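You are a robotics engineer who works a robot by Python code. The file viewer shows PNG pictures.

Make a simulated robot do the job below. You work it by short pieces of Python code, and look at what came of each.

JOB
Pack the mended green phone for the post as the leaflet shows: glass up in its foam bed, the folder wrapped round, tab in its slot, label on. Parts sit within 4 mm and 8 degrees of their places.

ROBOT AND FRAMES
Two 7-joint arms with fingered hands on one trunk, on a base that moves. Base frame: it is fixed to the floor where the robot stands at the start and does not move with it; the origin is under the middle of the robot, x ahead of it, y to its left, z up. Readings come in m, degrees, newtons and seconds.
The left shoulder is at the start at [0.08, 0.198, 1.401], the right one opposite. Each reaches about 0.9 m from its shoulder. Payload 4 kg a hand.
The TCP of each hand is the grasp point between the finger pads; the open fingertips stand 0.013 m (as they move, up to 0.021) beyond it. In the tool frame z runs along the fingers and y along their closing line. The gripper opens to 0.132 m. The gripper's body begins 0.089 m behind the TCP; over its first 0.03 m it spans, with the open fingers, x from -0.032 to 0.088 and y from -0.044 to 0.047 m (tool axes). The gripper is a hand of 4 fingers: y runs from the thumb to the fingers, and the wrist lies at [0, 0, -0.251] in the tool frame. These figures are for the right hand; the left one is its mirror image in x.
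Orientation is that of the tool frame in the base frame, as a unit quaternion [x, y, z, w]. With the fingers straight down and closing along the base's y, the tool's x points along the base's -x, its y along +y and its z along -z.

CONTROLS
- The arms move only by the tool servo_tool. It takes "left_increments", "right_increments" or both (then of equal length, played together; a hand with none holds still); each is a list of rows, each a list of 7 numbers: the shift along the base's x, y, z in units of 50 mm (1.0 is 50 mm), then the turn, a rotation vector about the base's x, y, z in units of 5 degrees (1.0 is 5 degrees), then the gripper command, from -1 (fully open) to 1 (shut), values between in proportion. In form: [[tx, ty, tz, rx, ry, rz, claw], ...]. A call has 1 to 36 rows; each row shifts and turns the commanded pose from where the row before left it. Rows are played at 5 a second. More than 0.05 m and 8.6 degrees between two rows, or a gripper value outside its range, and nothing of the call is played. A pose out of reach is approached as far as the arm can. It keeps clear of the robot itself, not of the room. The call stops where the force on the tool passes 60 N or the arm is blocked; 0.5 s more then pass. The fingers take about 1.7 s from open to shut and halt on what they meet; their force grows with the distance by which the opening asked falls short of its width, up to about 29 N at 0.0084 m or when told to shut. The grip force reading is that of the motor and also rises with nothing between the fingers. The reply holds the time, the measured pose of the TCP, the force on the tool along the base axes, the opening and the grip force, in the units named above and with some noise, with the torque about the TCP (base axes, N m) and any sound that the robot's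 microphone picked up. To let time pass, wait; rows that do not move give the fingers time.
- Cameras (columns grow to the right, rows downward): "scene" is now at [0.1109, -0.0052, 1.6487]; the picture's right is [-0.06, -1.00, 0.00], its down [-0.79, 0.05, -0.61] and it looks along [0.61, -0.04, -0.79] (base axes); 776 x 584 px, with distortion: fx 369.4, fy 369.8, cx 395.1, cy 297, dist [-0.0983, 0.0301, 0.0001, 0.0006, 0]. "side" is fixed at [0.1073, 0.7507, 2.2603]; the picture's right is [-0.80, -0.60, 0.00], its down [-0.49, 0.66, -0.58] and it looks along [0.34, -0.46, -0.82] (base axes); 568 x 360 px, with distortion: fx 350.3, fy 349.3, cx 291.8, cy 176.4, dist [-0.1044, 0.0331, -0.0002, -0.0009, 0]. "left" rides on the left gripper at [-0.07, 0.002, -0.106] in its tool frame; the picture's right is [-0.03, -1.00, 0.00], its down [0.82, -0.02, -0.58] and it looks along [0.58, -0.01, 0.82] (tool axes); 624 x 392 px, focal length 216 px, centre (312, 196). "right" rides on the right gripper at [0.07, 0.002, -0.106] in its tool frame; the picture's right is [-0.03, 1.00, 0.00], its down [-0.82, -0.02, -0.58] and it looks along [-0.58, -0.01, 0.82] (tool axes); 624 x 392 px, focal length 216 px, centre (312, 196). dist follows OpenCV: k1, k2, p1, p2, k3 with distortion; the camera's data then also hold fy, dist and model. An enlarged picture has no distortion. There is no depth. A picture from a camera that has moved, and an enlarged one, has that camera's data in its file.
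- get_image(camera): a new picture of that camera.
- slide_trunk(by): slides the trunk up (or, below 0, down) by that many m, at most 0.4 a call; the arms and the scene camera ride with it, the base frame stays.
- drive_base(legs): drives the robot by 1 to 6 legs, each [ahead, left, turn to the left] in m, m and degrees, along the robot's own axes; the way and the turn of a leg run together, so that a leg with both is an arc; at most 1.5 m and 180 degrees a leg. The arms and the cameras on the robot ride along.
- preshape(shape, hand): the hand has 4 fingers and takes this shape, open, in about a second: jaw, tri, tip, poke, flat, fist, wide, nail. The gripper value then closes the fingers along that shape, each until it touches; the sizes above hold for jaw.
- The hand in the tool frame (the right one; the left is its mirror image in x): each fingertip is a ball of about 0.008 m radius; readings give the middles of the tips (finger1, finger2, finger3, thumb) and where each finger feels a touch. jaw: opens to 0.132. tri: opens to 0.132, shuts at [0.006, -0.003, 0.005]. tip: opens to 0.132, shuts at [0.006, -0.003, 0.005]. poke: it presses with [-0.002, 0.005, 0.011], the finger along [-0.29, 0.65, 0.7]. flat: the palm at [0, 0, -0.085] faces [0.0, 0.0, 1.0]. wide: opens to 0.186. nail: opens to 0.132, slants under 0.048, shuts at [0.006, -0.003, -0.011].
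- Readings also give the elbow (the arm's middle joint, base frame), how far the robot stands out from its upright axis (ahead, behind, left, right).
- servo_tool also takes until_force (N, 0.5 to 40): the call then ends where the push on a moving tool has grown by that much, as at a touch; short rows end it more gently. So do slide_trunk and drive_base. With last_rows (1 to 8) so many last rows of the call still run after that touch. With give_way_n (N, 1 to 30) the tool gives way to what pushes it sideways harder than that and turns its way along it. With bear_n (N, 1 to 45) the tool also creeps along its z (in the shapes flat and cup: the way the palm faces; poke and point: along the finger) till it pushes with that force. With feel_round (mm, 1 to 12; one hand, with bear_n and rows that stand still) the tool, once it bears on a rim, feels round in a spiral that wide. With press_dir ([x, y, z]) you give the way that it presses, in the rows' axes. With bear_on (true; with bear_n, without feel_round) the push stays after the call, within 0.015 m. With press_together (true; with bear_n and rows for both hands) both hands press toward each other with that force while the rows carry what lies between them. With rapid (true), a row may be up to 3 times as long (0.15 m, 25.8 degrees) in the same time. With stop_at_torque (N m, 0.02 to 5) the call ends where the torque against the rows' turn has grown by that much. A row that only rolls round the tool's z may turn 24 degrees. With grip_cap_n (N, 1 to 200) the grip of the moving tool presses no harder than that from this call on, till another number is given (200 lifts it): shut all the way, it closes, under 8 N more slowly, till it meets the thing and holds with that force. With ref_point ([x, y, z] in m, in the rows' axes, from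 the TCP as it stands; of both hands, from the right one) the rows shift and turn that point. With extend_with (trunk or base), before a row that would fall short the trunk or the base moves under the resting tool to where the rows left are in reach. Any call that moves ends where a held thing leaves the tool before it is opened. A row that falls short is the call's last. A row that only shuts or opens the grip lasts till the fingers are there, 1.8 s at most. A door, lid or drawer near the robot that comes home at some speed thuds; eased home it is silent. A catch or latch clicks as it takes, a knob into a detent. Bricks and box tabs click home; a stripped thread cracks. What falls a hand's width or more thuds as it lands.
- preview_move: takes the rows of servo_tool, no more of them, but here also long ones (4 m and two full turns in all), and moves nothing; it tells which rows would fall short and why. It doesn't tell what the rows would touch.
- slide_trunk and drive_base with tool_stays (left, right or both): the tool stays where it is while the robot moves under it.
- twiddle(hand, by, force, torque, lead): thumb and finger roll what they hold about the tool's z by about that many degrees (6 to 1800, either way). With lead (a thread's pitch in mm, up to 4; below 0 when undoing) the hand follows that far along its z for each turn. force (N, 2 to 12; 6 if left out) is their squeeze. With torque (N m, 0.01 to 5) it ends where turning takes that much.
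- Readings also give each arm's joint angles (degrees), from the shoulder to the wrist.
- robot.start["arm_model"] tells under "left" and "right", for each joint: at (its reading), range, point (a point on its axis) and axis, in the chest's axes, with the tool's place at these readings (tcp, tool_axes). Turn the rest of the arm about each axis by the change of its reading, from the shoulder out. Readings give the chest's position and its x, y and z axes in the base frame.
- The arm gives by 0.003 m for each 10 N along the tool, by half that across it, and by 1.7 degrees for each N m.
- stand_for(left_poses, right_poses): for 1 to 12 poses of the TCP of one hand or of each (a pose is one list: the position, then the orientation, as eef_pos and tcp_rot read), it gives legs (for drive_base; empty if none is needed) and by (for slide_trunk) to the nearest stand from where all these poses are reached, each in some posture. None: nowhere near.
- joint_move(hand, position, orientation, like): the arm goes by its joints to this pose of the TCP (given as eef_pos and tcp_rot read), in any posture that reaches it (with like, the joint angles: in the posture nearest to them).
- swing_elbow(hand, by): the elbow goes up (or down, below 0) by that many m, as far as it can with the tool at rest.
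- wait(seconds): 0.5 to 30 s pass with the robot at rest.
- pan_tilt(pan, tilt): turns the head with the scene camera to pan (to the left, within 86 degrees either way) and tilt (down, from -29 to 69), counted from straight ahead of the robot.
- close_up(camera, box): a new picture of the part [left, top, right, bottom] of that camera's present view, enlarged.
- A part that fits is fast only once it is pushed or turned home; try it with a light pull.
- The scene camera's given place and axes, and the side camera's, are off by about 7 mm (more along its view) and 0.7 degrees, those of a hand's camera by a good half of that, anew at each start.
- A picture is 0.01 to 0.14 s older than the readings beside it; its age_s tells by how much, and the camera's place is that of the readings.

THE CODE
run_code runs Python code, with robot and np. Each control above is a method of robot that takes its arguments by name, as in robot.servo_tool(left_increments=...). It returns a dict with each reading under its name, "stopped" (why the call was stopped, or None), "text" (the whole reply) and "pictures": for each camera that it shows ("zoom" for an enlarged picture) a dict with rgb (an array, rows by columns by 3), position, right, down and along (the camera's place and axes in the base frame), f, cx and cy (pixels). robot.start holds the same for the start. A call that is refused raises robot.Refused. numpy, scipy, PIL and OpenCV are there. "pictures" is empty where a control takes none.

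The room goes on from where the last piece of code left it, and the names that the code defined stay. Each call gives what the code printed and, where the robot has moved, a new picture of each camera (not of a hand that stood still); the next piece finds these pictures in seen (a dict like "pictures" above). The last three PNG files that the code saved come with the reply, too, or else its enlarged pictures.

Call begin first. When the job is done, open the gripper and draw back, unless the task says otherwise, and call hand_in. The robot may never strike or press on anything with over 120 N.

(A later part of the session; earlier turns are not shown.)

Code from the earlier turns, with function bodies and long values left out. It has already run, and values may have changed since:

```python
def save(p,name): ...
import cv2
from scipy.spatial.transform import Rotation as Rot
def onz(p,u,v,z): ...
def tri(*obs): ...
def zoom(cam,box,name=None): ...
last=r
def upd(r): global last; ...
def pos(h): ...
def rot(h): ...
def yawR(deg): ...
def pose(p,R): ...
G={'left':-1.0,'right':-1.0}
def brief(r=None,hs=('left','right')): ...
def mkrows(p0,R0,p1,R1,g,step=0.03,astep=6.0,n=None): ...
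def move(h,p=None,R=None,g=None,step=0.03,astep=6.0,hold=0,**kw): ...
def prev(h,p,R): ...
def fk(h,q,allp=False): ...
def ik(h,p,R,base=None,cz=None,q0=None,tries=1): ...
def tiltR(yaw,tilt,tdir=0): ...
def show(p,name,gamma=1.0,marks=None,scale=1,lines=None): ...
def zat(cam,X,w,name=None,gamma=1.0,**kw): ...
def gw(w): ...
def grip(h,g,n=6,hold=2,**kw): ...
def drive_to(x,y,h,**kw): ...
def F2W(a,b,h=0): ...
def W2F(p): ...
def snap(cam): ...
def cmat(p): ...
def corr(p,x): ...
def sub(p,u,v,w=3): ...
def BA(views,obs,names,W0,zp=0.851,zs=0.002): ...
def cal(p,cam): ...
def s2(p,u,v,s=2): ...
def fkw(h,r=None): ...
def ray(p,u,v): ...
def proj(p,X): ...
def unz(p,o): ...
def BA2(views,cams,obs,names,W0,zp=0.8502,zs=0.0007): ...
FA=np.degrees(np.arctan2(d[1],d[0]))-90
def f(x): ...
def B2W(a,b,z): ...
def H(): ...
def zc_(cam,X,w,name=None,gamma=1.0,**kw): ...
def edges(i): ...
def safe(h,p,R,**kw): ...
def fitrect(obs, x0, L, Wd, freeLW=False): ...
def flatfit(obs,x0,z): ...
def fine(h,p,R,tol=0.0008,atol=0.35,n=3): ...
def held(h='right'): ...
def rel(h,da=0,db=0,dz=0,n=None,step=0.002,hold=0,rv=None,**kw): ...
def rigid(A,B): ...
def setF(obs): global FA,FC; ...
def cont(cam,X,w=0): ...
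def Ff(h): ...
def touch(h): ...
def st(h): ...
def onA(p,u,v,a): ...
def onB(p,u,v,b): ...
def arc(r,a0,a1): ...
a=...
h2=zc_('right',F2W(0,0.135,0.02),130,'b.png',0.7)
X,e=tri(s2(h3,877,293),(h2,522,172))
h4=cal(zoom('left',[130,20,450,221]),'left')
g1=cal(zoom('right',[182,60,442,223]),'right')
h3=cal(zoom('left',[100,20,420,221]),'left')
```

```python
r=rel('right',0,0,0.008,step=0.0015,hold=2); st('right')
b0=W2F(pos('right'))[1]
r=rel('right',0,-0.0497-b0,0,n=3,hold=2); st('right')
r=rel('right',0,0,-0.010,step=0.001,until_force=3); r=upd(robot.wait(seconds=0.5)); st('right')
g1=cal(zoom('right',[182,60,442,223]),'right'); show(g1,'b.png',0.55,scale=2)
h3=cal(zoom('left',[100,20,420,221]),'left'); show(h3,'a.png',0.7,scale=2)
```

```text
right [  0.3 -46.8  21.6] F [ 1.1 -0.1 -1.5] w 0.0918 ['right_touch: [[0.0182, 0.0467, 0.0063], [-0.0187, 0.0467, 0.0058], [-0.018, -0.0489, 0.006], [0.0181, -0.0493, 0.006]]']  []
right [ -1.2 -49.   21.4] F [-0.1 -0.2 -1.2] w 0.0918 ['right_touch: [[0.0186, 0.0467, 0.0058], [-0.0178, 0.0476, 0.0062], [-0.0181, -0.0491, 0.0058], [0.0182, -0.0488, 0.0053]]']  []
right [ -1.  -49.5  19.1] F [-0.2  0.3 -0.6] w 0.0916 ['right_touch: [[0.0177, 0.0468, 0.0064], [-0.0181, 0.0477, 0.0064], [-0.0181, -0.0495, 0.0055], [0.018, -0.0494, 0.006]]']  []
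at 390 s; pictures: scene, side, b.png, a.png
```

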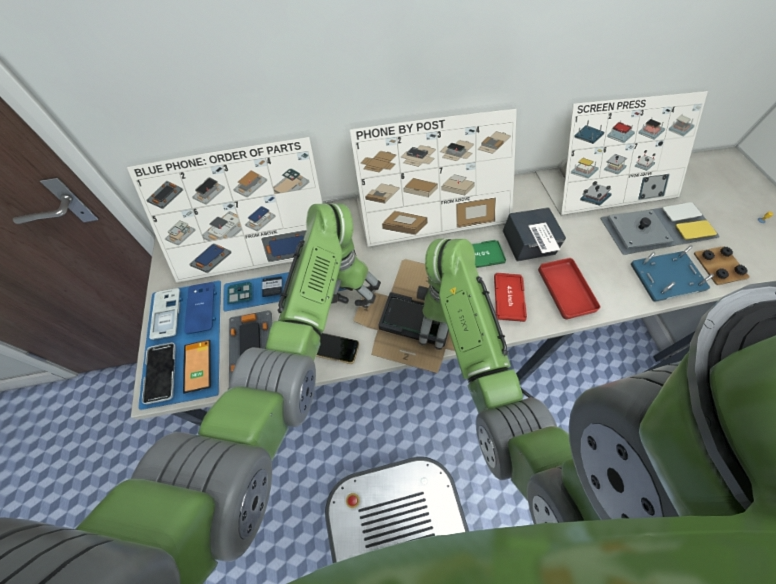

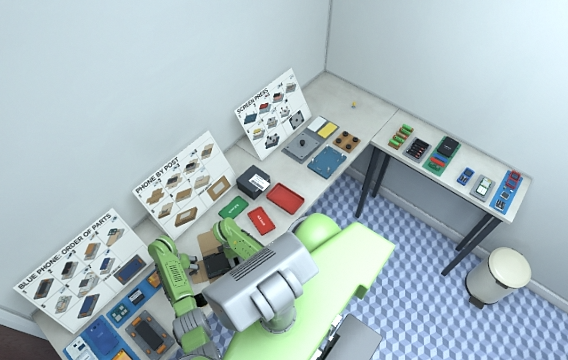

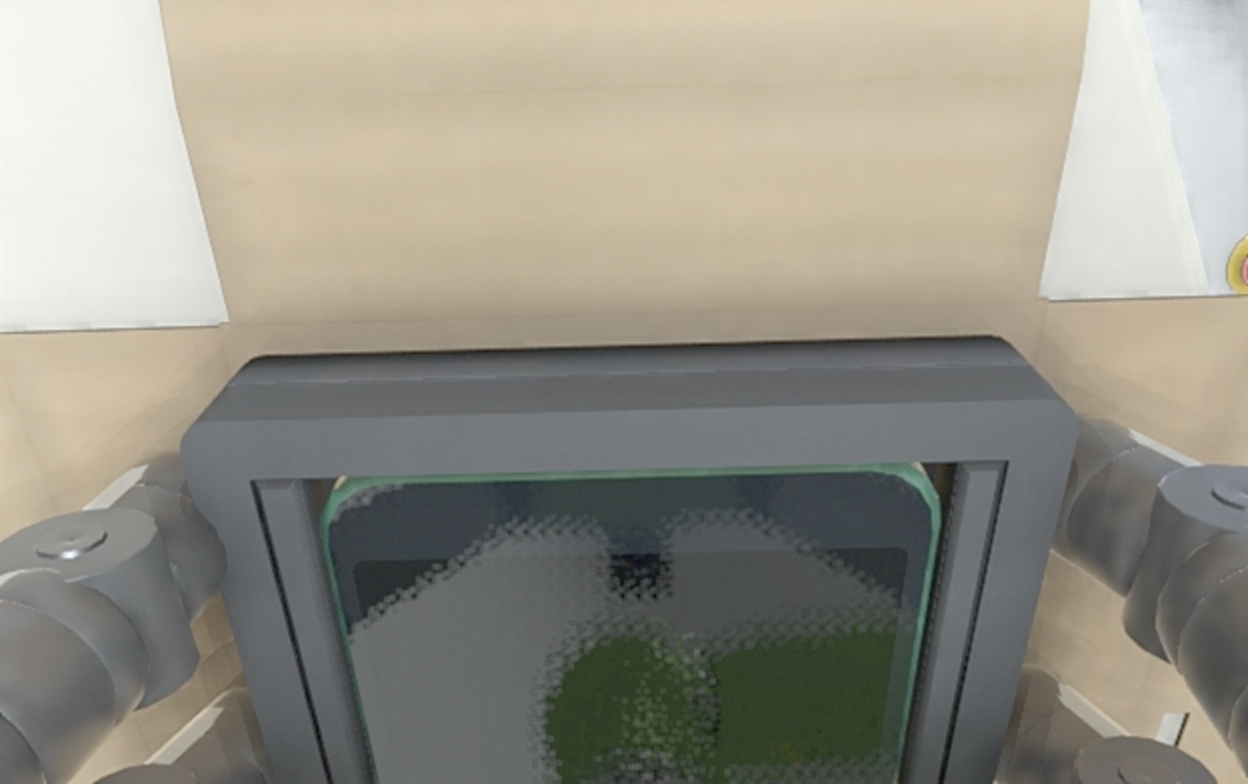

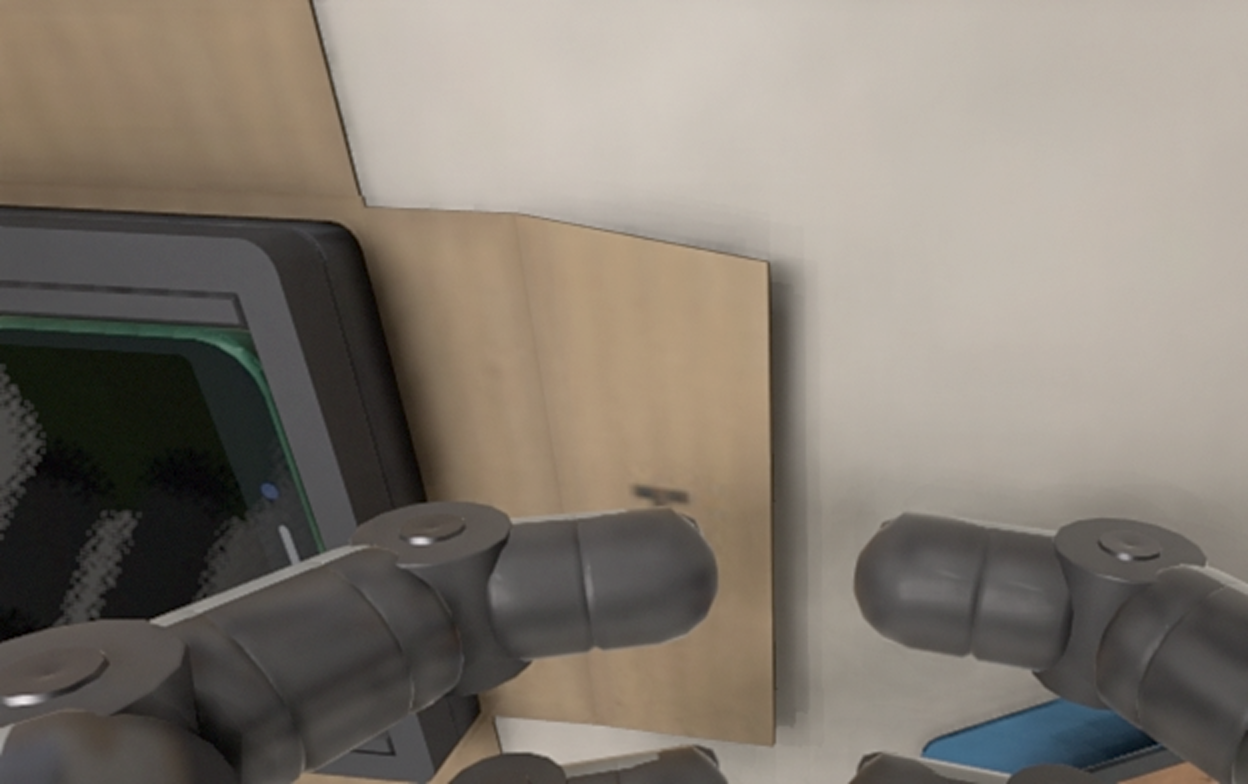

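```python
setF([('FL',s2(h3,367,206)),('BR',s2(g1,229,322)),('FR',s2(g1,1041,297))])
r=upd(robot.servo_tool(right_increments=[[0]*6+[G['right']]]*6,bear_n=10,bear_on=True)); st('right')
r=safe('left',F2W(0,0.19,0.07),yawR(FA+180))
G['left']=-1
r=upd(robot.preshape(shape='poke',hand='left')); print(r['left_fingertips'],r['left_grip_width'])
h3=snap('left'); show(h3,'a.png',0.7,scale=2)
r=grip('left',1,n=3,hold=3); print(r['left_fingertips'],r['left_grip_width'])
h4=snap('left'); show(h4,'b.png',0.7,scale=2)
```

```text
folder [0.6598 0.4815 0.851 ] -30.88 res 0.6
right [ -0.4 -46.6  19.2] F [-0.9 -0.3  8.1] w 0.0916 ['right_touch: [[0.0187, 0.0473, 0.0062], [-0.0177, 0.0467, 0.0061], [-0.0181, -0.049, 0.0061], [0.0184, -0.0487, 0.0055]]']  []
[[-0.0181, 0.0095, -0.0316], [0.0191, 0.0089, -0.0322], [0.0184, -0.0086, -0.0321], [-0.0019, 0.0044, 0.0047]] 0.0
[[-0.0178, 0.0106, -0.033], [0.0184, 0.0111, -0.034], [0.0182, -0.0112, -0.033], [0.0004, -0.0001, 0.005]] 0.0
at 406 s; pictures: scene, left, side, a.png, b.png
```

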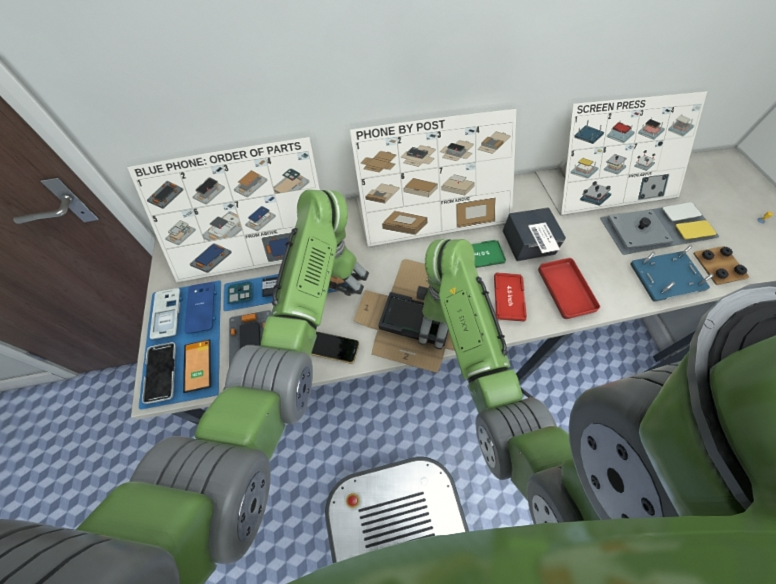

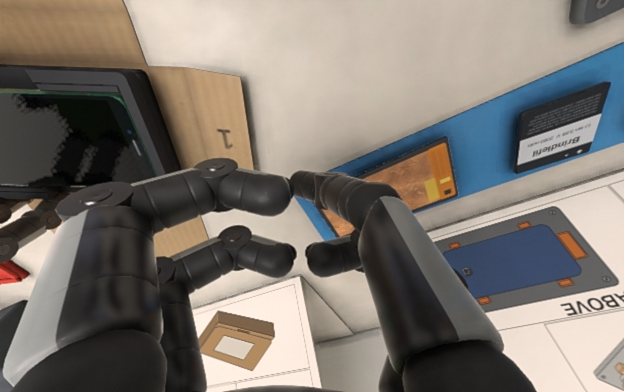

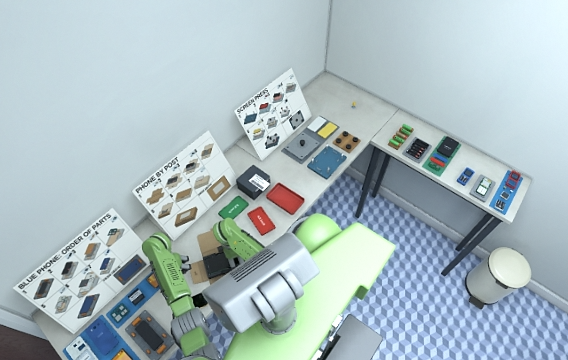

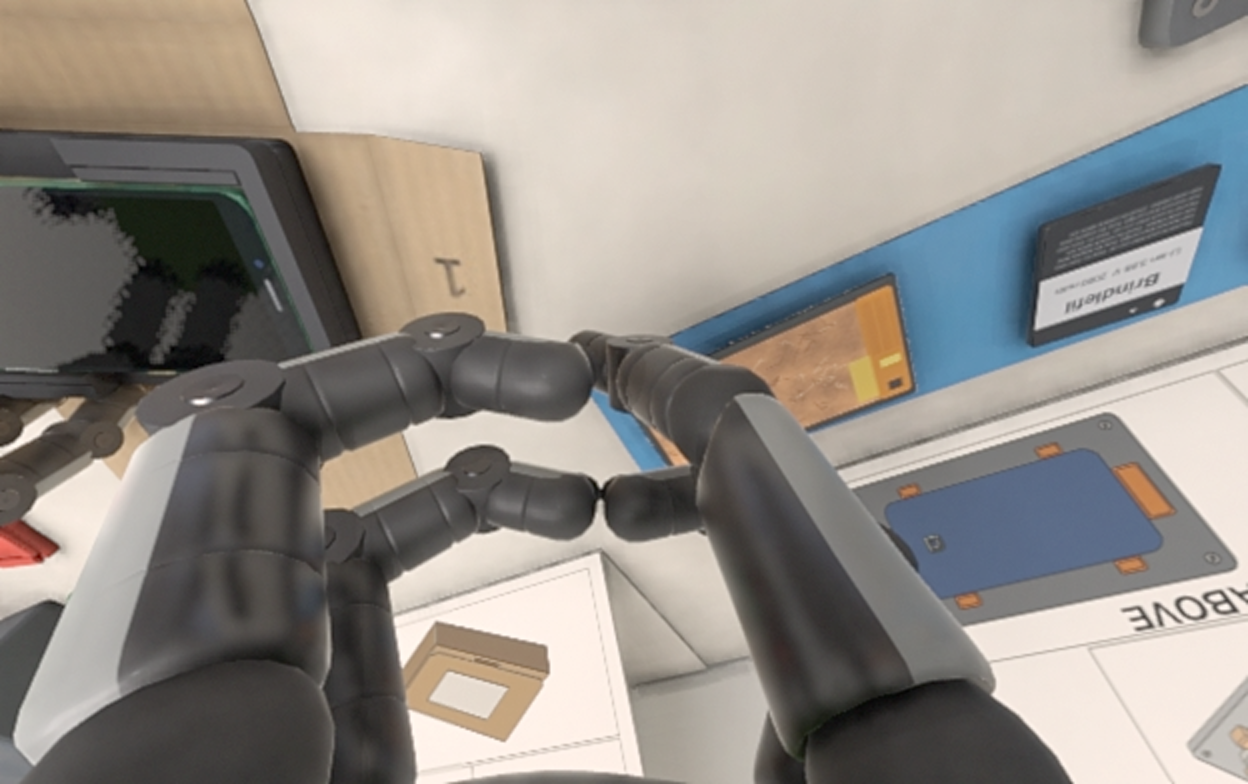

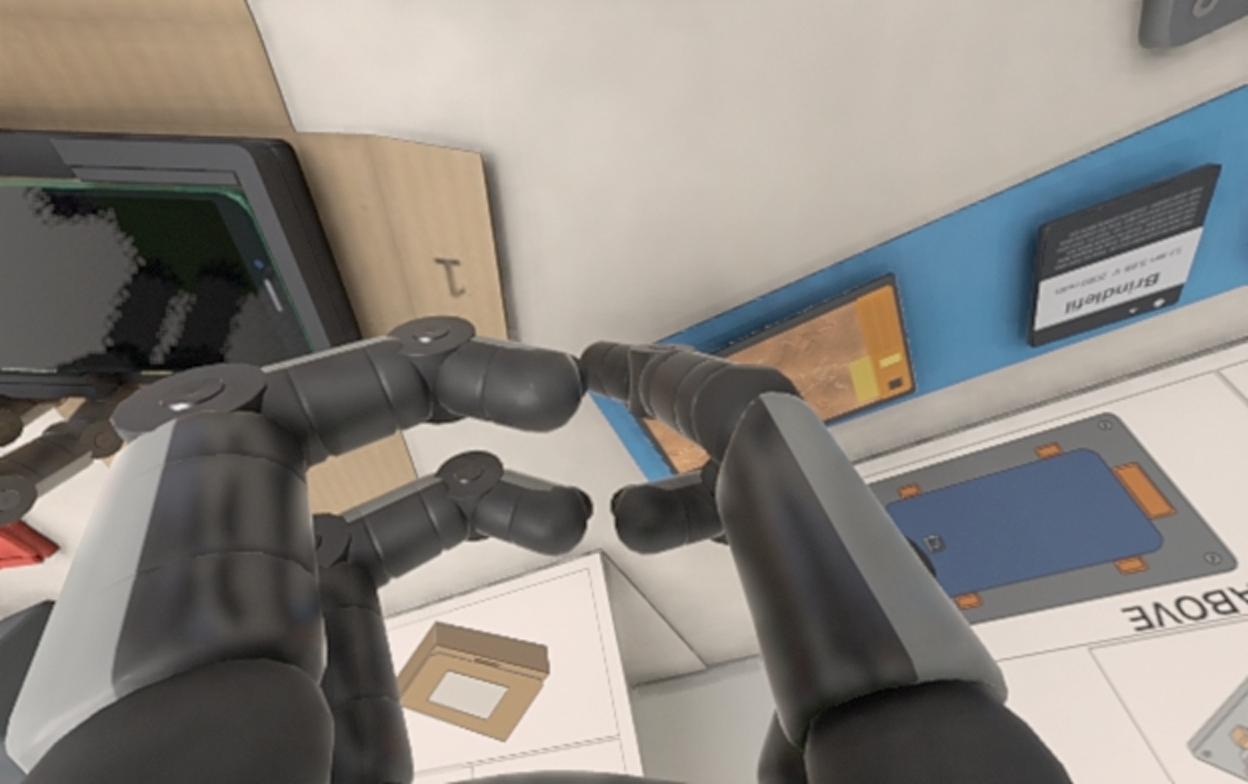

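```python
BALL={'left':np.array([0.0004,-0.0001,0.005]),'right':np.array([-0.0004,-0.0001,0.005])}
def ball(h): return W2F(pos(h)+rot(h).apply(BALL[h]))
def toball(h,a,b,z,R,**kw): return safe(h,F2W(a,b,z)-R.apply(BALL[h]),R,**kw)
def sb(h): print(h,'ball',(ball(h)*1000).round(1),'F',Ff(h),touch(h),(last['stopped'] or '')[:60],[l for l in last['text'].split('\n') if 'sound' in l or 'hear' in l or 'click' in l])
def path(h,pts,step=0.003,hold=1,**kw):
    rows=[];p=ball(h); Rz=Rot.from_euler('z',FA,degrees=True)
    for q in pts:
        q=np.array(q,float); d=q-p; n=int(max(1,np.ceil(np.linalg.norm(d)/step)))
        rows+=[list(map(float,Rz.apply(d)/n/0.05))+[0,0,0,G[h]]]*n; p=q
    rows+=[[0]*6+[G[h]]]*hold
    for i in range(0,len(rows),36):
        r=upd(robot.servo_tool(**{h+'_increments':rows[i:i+36]},**kw))
        if r['stopped']: break
    return r
RPK=tiltR(FA+180,15,FA-90)
r=toball('left',0,0.162,0.03,RPK,step=0.015)
h3=cal(zoom('left',[100,20,420,221]),'left'); show(h3,'a.png',0.7,scale=2)
r=path('left',[(0,0.162,0.013)],step=0.005); r=path('left',[(0,0.162,0.004)],step=0.001,until_force=2.5); sb('left')
r=rel('left',0,0,0.0005); r=rel('left',0,-0.015,0,step=0.001,until_force=2); sb('left')
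h4=cal(zoom('left',[180,80,420,231]),'left'); show(h4,'b.png',0.7,scale=2)
```

```text
left ball [ -1.  163.1  10.5] F [-0.1  0.5  0.5] ['left_touch: [-, -, -, [-0.0016, 0.0011, 0.0155]]'] stopped in row 8 (left hand): the force on the tool changed  []
left ball [ -1.1 160.7  10.7] F [-0.7  0.8  0.6] ['left_touch: [-, -, -, [-0.0011, 0.0003, 0.0157]]'] stopped in row 4 (left hand): the force on the tool changed  []
at 412 s; pictures: scene, left, side, a.png, b.png
```

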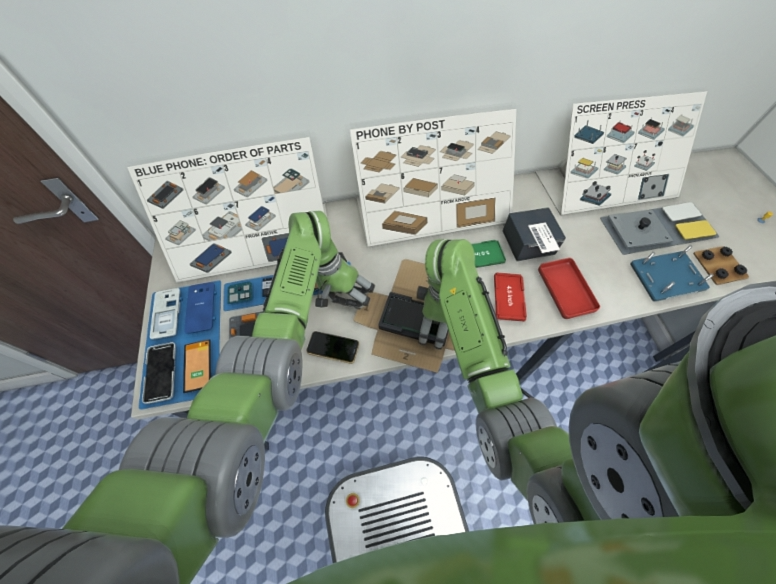

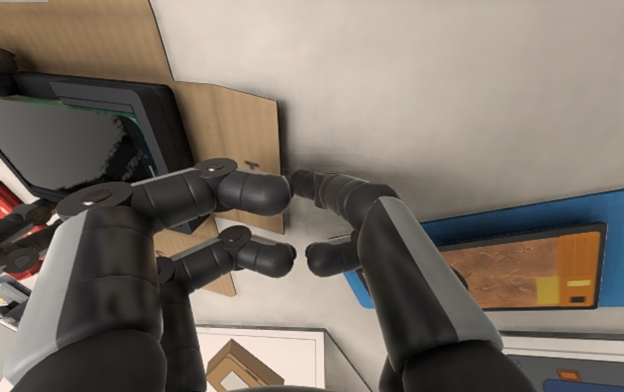

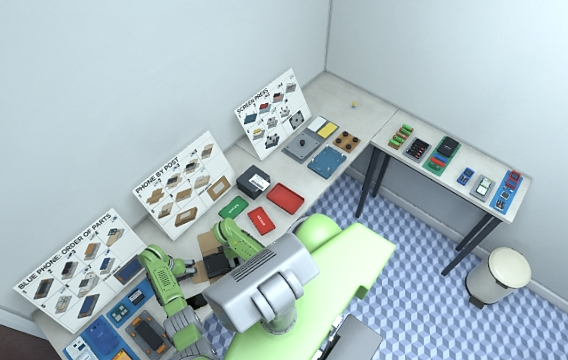

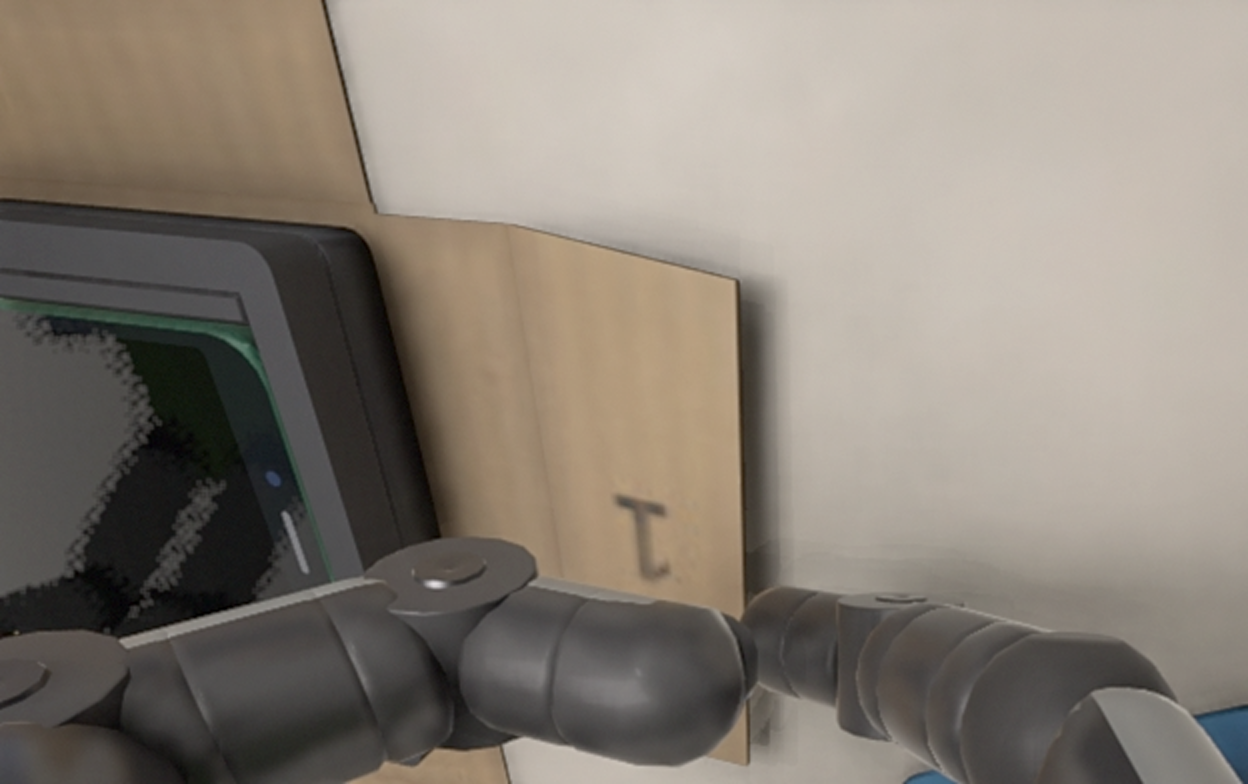

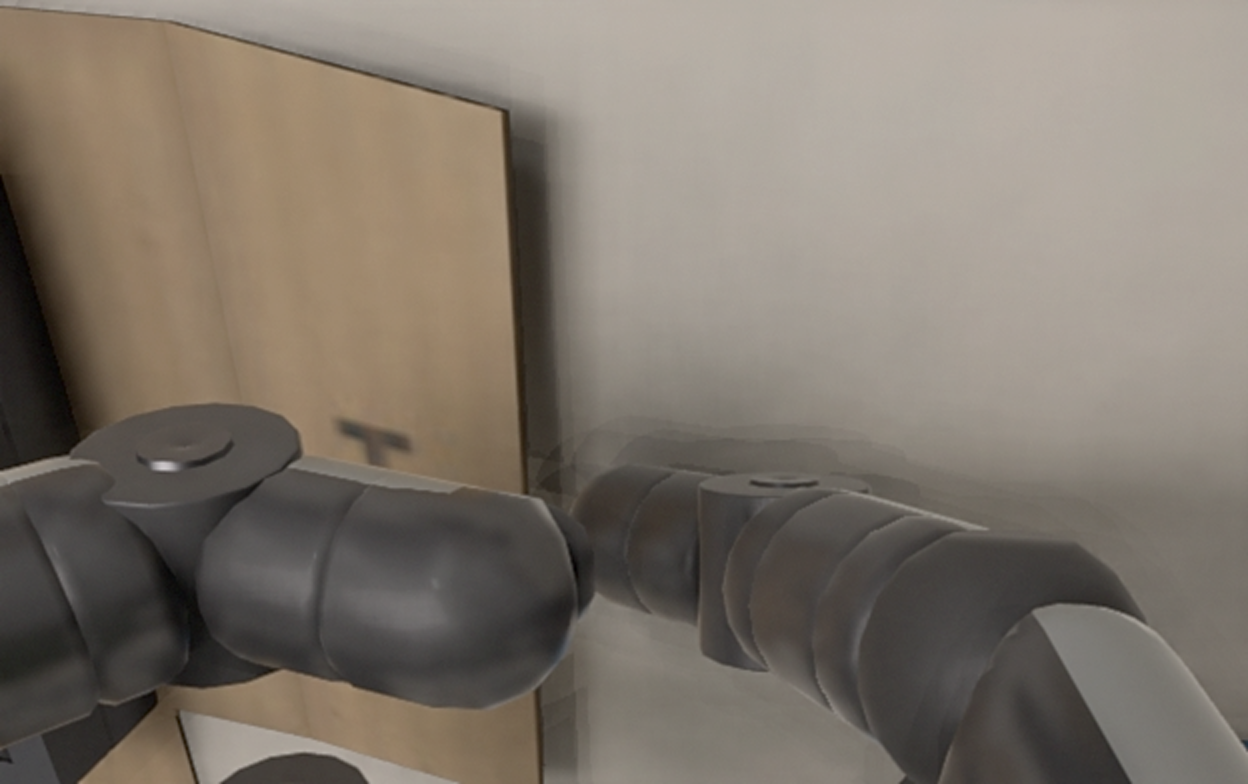

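```python
print(last['left_fingertips'],last['left_shape'])
BALL['left']=np.array(last['left_fingertips'][3])
r=rel('left',0,0,0.001); r=rel('left',0,-0.012,0,step=0.001,until_force=2.2); sb('left')
r=rel('left',0,-0.001,0,hold=2); sb('left')
a=9
for a1 in (15,22,29):
    db,dz=arc(0.0633,a,a1); a=a1
    r=rel('left',0,db-0.0003,dz,n=4,hold=2); sb('left')
h4=cal(zoom('left',[150,40,420,210]),'left'); show(h4,'b.png',0.7,scale=2)
h2=zc_('right',F2W(0,0.135,0.02),130,'a.png',0.7)
```

```text
[[-0.0178, 0.0106, -0.033], [0.0184, 0.0111, -0.034], [0.0182, -0.0112, -0.033], [-0.0002, 0.0001, 0.0047]] poke
left ball [ -2.2 152.9  11.2] F [0.2 1.4 0.9] ['left_touch: [-, -, -, [-0.0003, 0.0053, 0.0091]]'] stopped in row 11 (left hand): the force on the tool changed []
left ball [ -2.1 153.   11.2] F [0.4 2.1 0.4] ['left_touch: [-, -, -, [0.0002, 0.0054, 0.0105]]']  []
left ball [ -0.9 150.7  17.7] F [-0.3  3.   0.3] ['left_touch: [-, -, -, [-0.0001, 0.0054, 0.0093]]']  []
left ball [ -1.9 147.6  24.3] F [0.5 3.  0.2] ['left_touch: [-, -, -, [-0.0009, 0.0053, 0.0102]]']  []
left ball [ -3.4 143.6  32. ] F [0.6 2.1 1. ] ['left_touch: [-, -, -, [-0.0002, 0.004, 0.0096]]']  []
at 420 s; pictures: scene, left, side, b.png, a.png
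```

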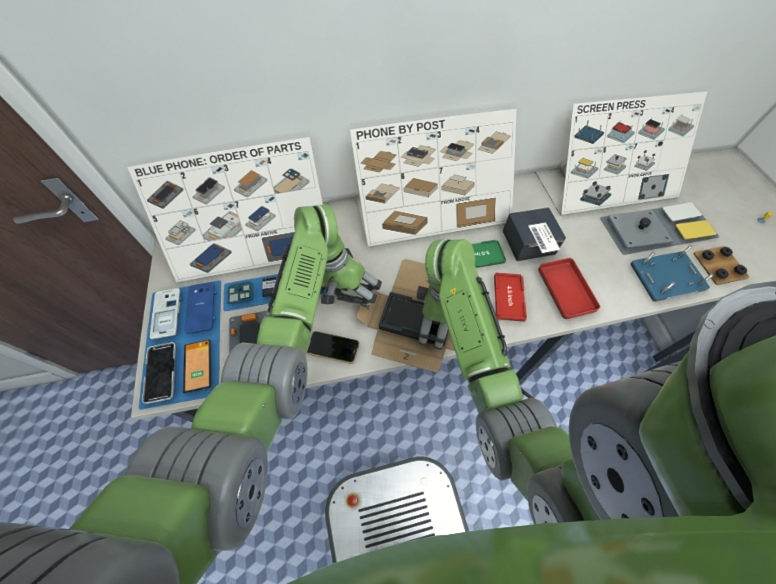

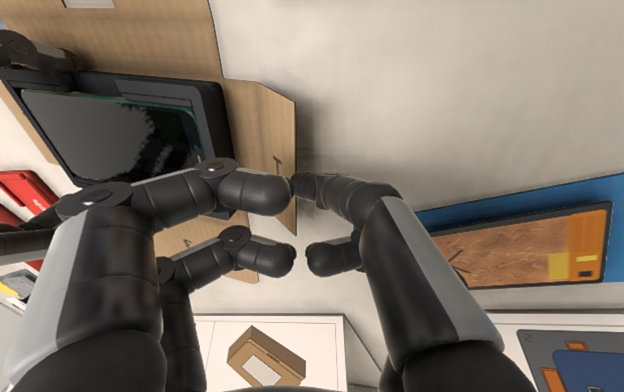

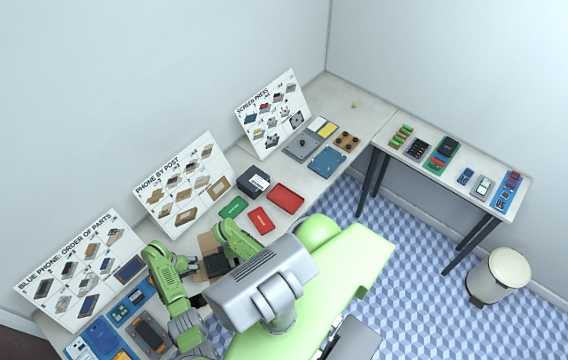

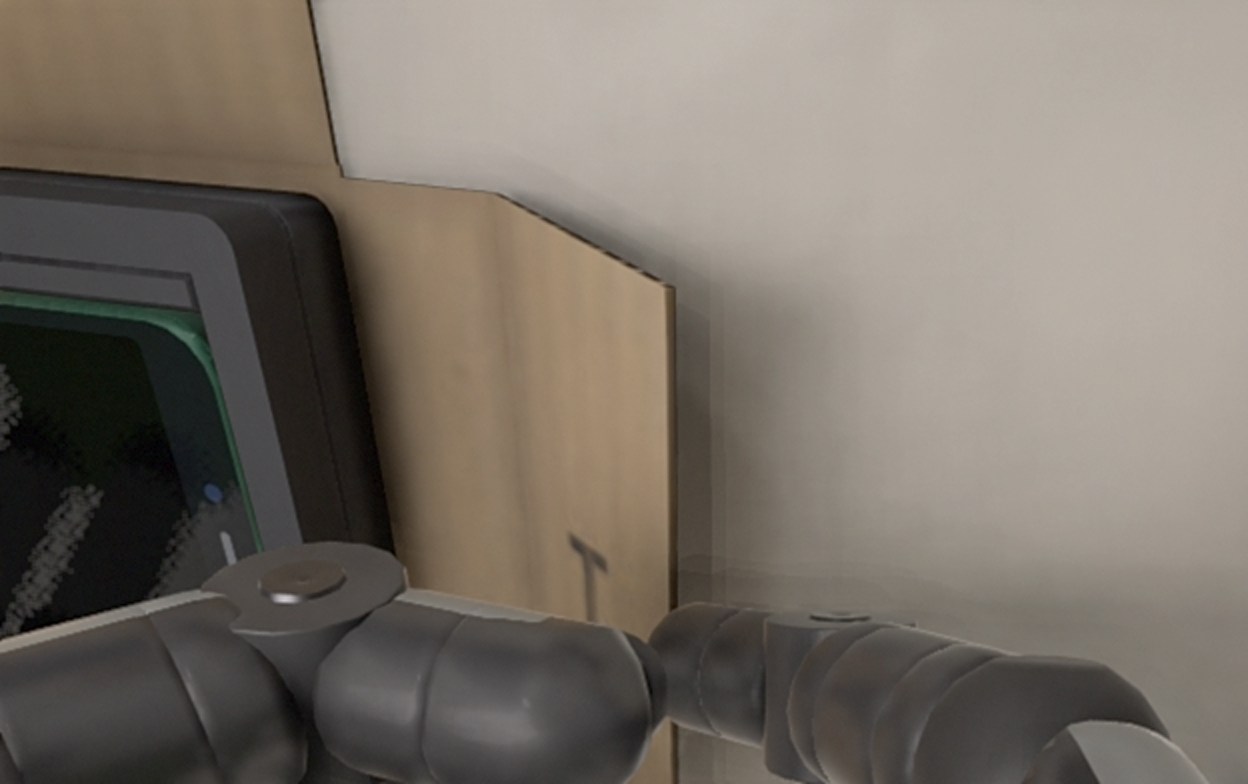

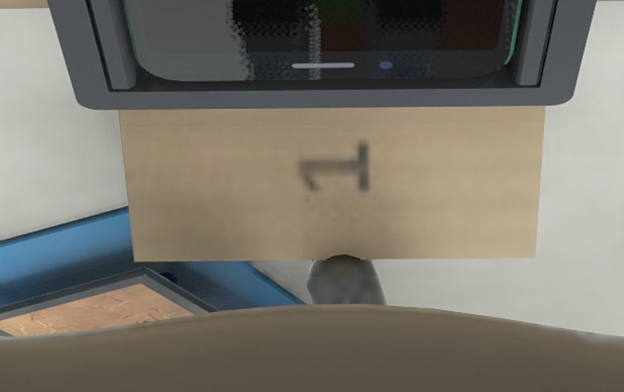

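```python
def prof(p,base,crease,tip,s=2,sign=1):
    B=onA(*s2(p,*base,s),-0.0486); C=onA(*s2(p,*crease,s),-0.0486); T=onA(*s2(p,*tip,s),-0.0443)
    w=np.degrees(np.arctan2((C-B)[2],sign*(C-B)[1])); f=np.degrees(np.arctan2((T-C)[2],sign*(T-C)[1]))
    print('base',(B*1000).round(1),'crease',(C*1000).round(1),'tip',(T*1000).round(1),'wall',w.round(1),'flap',f.round(1))
prof(h4,(343,177),(497,193),(667,287)); print(W2F(tri(s2(h4,667,287),(h2,536,257))[0])*1000)
for d in [(-0.005,0.003),(-0.005,0.002),(-0.005,0.001)]:
    r=rel('left',0,*d,n=3,hold=2); sb('left')
h4=cal(zoom('left',[150,40,420,210]),'left'); show(h4,'b.png',0.7,scale=2)
h2=zc_('right',F2W(0,0.125,0.025),130,'a.png',0.7)
```

```text
base [-48.6  86.1   7.2] crease [-48.6 108.8   9.8] tip [-44.3 137.3  30.4] wall 6.6 flap 35.9
[-44.9607 136.6814  29.0082]
left ball [ -0.9 137.8  35.3] F [0.2 2.6 1.8] ['left_touch: [-, -, -, [0.0003, 0.0042, 0.0111]]']  []
left ball [ -1.3 133.   37.9] F [-0.   2.8  3.1] ['left_touch: [-, -, -, [-0.0003, 0.0051, 0.0099]]']  []
left ball [ -3.5 128.4  36.5] F [-0.5  0.9  0.2] ['left_touch: [-, -, -, [-0.0003, 0.0071, 0.0051]]']  []
at 424 s; pictures: scene, left, side, b.png, a.png
```

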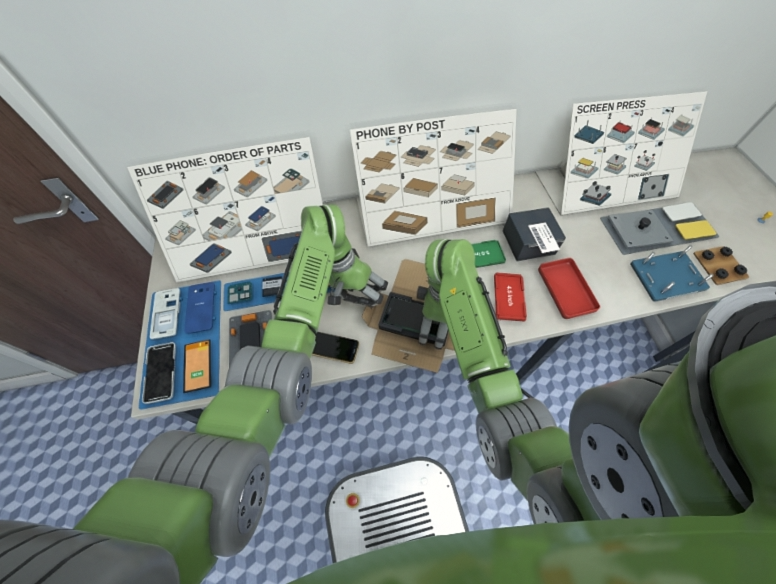

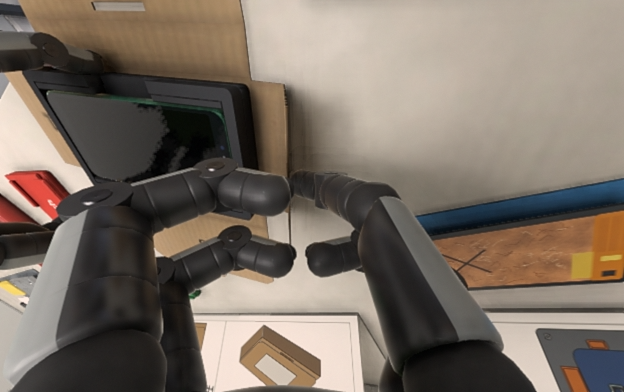

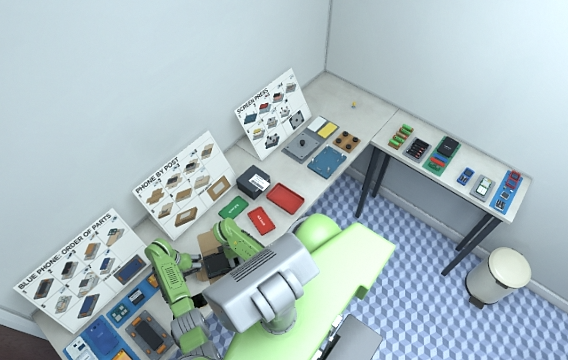

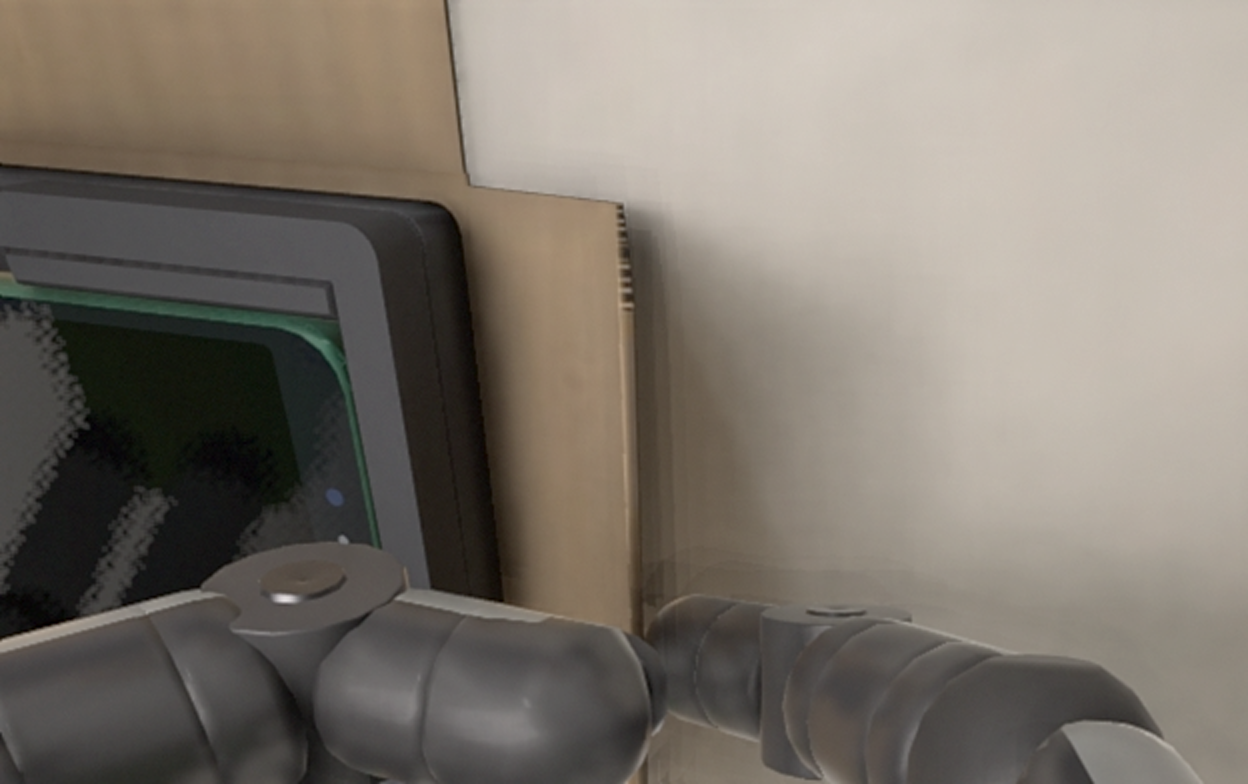

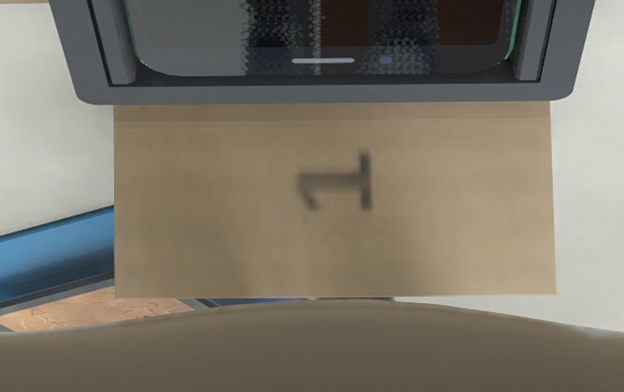

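```python
print('loaded tip',W2F(tri(s2(h4,627,310),(h2,556,293))[0])*1000,'crease',W2F(tri(s2(h4,620,203),(h2,551,125))[0])*1000)
r=rel('left',0,0.025,-0.003,step=0.004,hold=3); sb('left')
h4=cal(zoom('left',[120,40,390,210]),'left'); show(h4,'b.png',0.7,scale=2)
h2=zc_('right',F2W(0,0.125,0.025),130,'a.png',0.7)
```

```text
loaded tip [-44.8751 120.5635  42.345 ] crease [-49.0031 109.7062  14.5414]
left ball [ -1.9 152.2  34.5] F [-0.2 -0.8  0.3] []  []
at 426 s; pictures: scene, left, side, b.png, a.png
```

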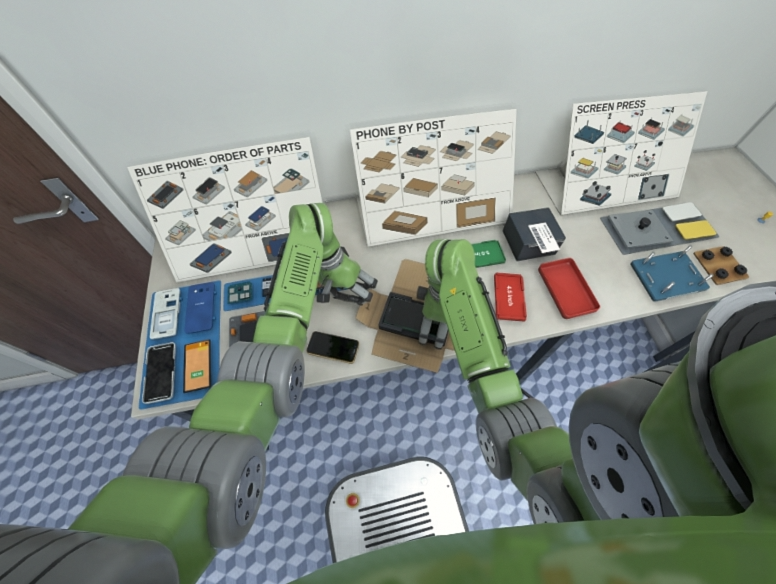

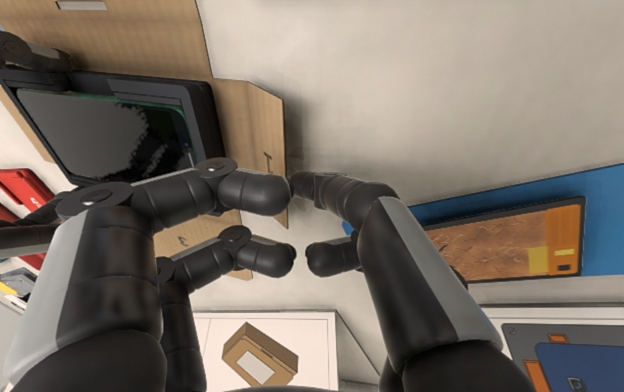

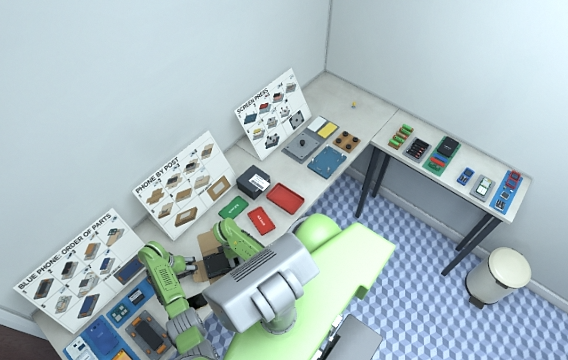

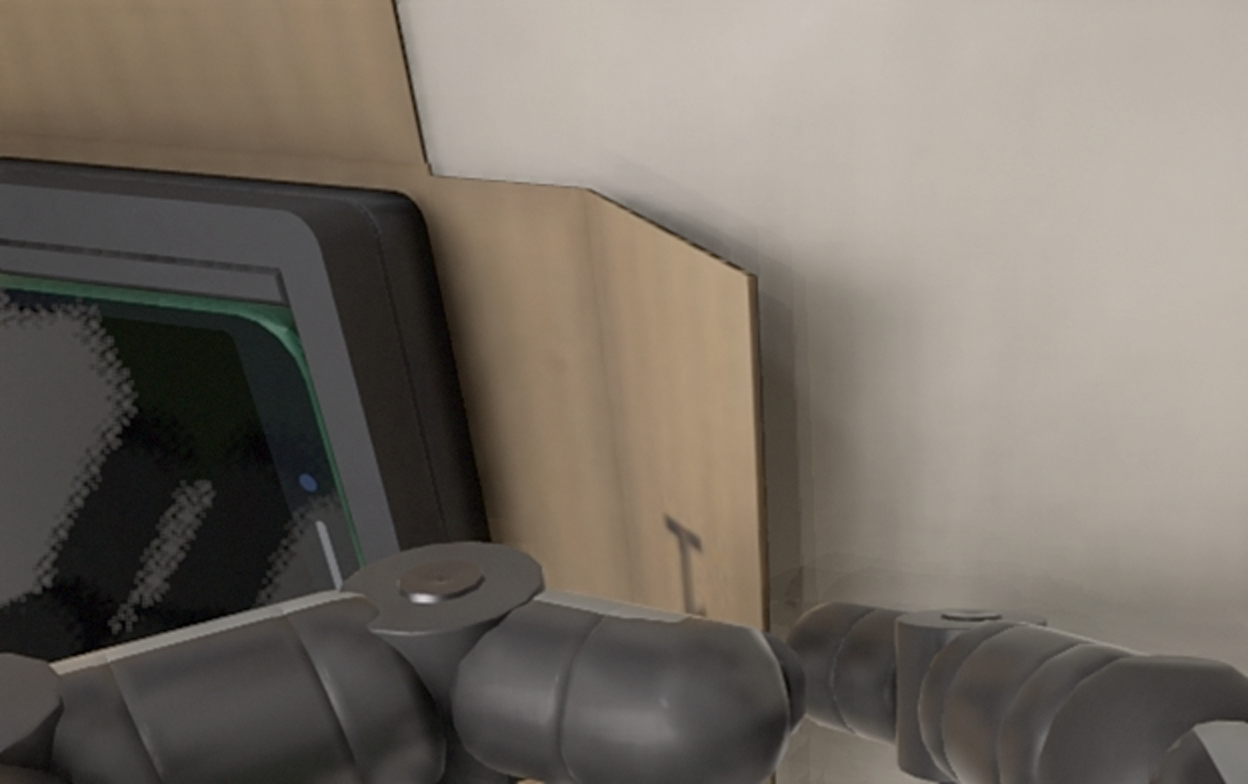

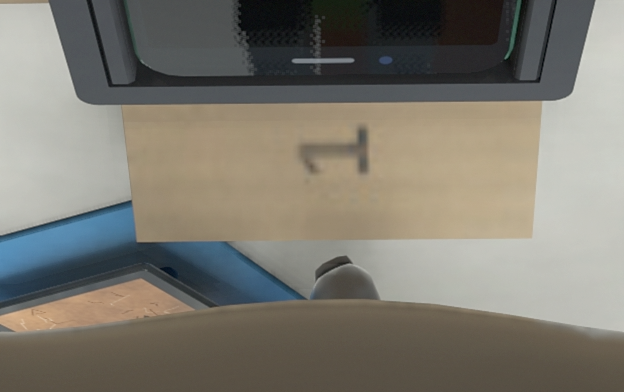

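```python
def pol(c,r,ang,off=0.0,sg=1):
    t=np.radians(ang); return np.array([sg*(c[0]+r*np.cos(t)+off*np.sin(t)),c[1]+r*np.sin(t)-off*np.cos(t)])/1000
def PB(bh,a=0.0): return (a,bh[0],bh[1])
r=path('left',[(0,0.150,0.018),(0,0.138,0.018),(0,0.128,0.028)],step=0.003,until_force=5); sb('left')
for seg in ((38,50),(60,70),(76,82)):
    r=path('left',[PB(pol((83.4,1),53,t)) for t in seg],step=0.003,hold=2,until_force=5); sb('left')
h4=cal(zoom('left',[170,40,440,210]),'left'); show(h4,'b.png',0.7,scale=2)
h2=zc_('right',F2W(0,0.095,0.035),160,'a.png',0.7)
s1=zc_('scene',F2W(0,0.08,0.03),90,'c.png',0.7)
```

```text
left ball [  0.5 130.   28.3] F [ 0.5 -0.2 -0.5] ['left_touch: [-, -, -, [-0.0008, 0.0058, 0.0045]]']  []
left ball [  0.2 115.4  43.4] F [ 1.1  0.3 -0.1] ['left_touch: [-, -, -, [-0.0005, 0.0061, 0.0068]]']  []
left ball [ -1.3 102.4  48.8] F [0.2 0.  0.8] ['left_touch: [-, -, -, [0.0, 0.0058, 0.0094]]']  []
left ball [-0.5 90.5 55.1] F [0.1 1.2 0.3] ['left_touch: [-, -, -, [0.0005, 0.0062, 0.0104]]']  []
at 436 s; pictures: scene, left, side, b.png, a.png, c.png
```

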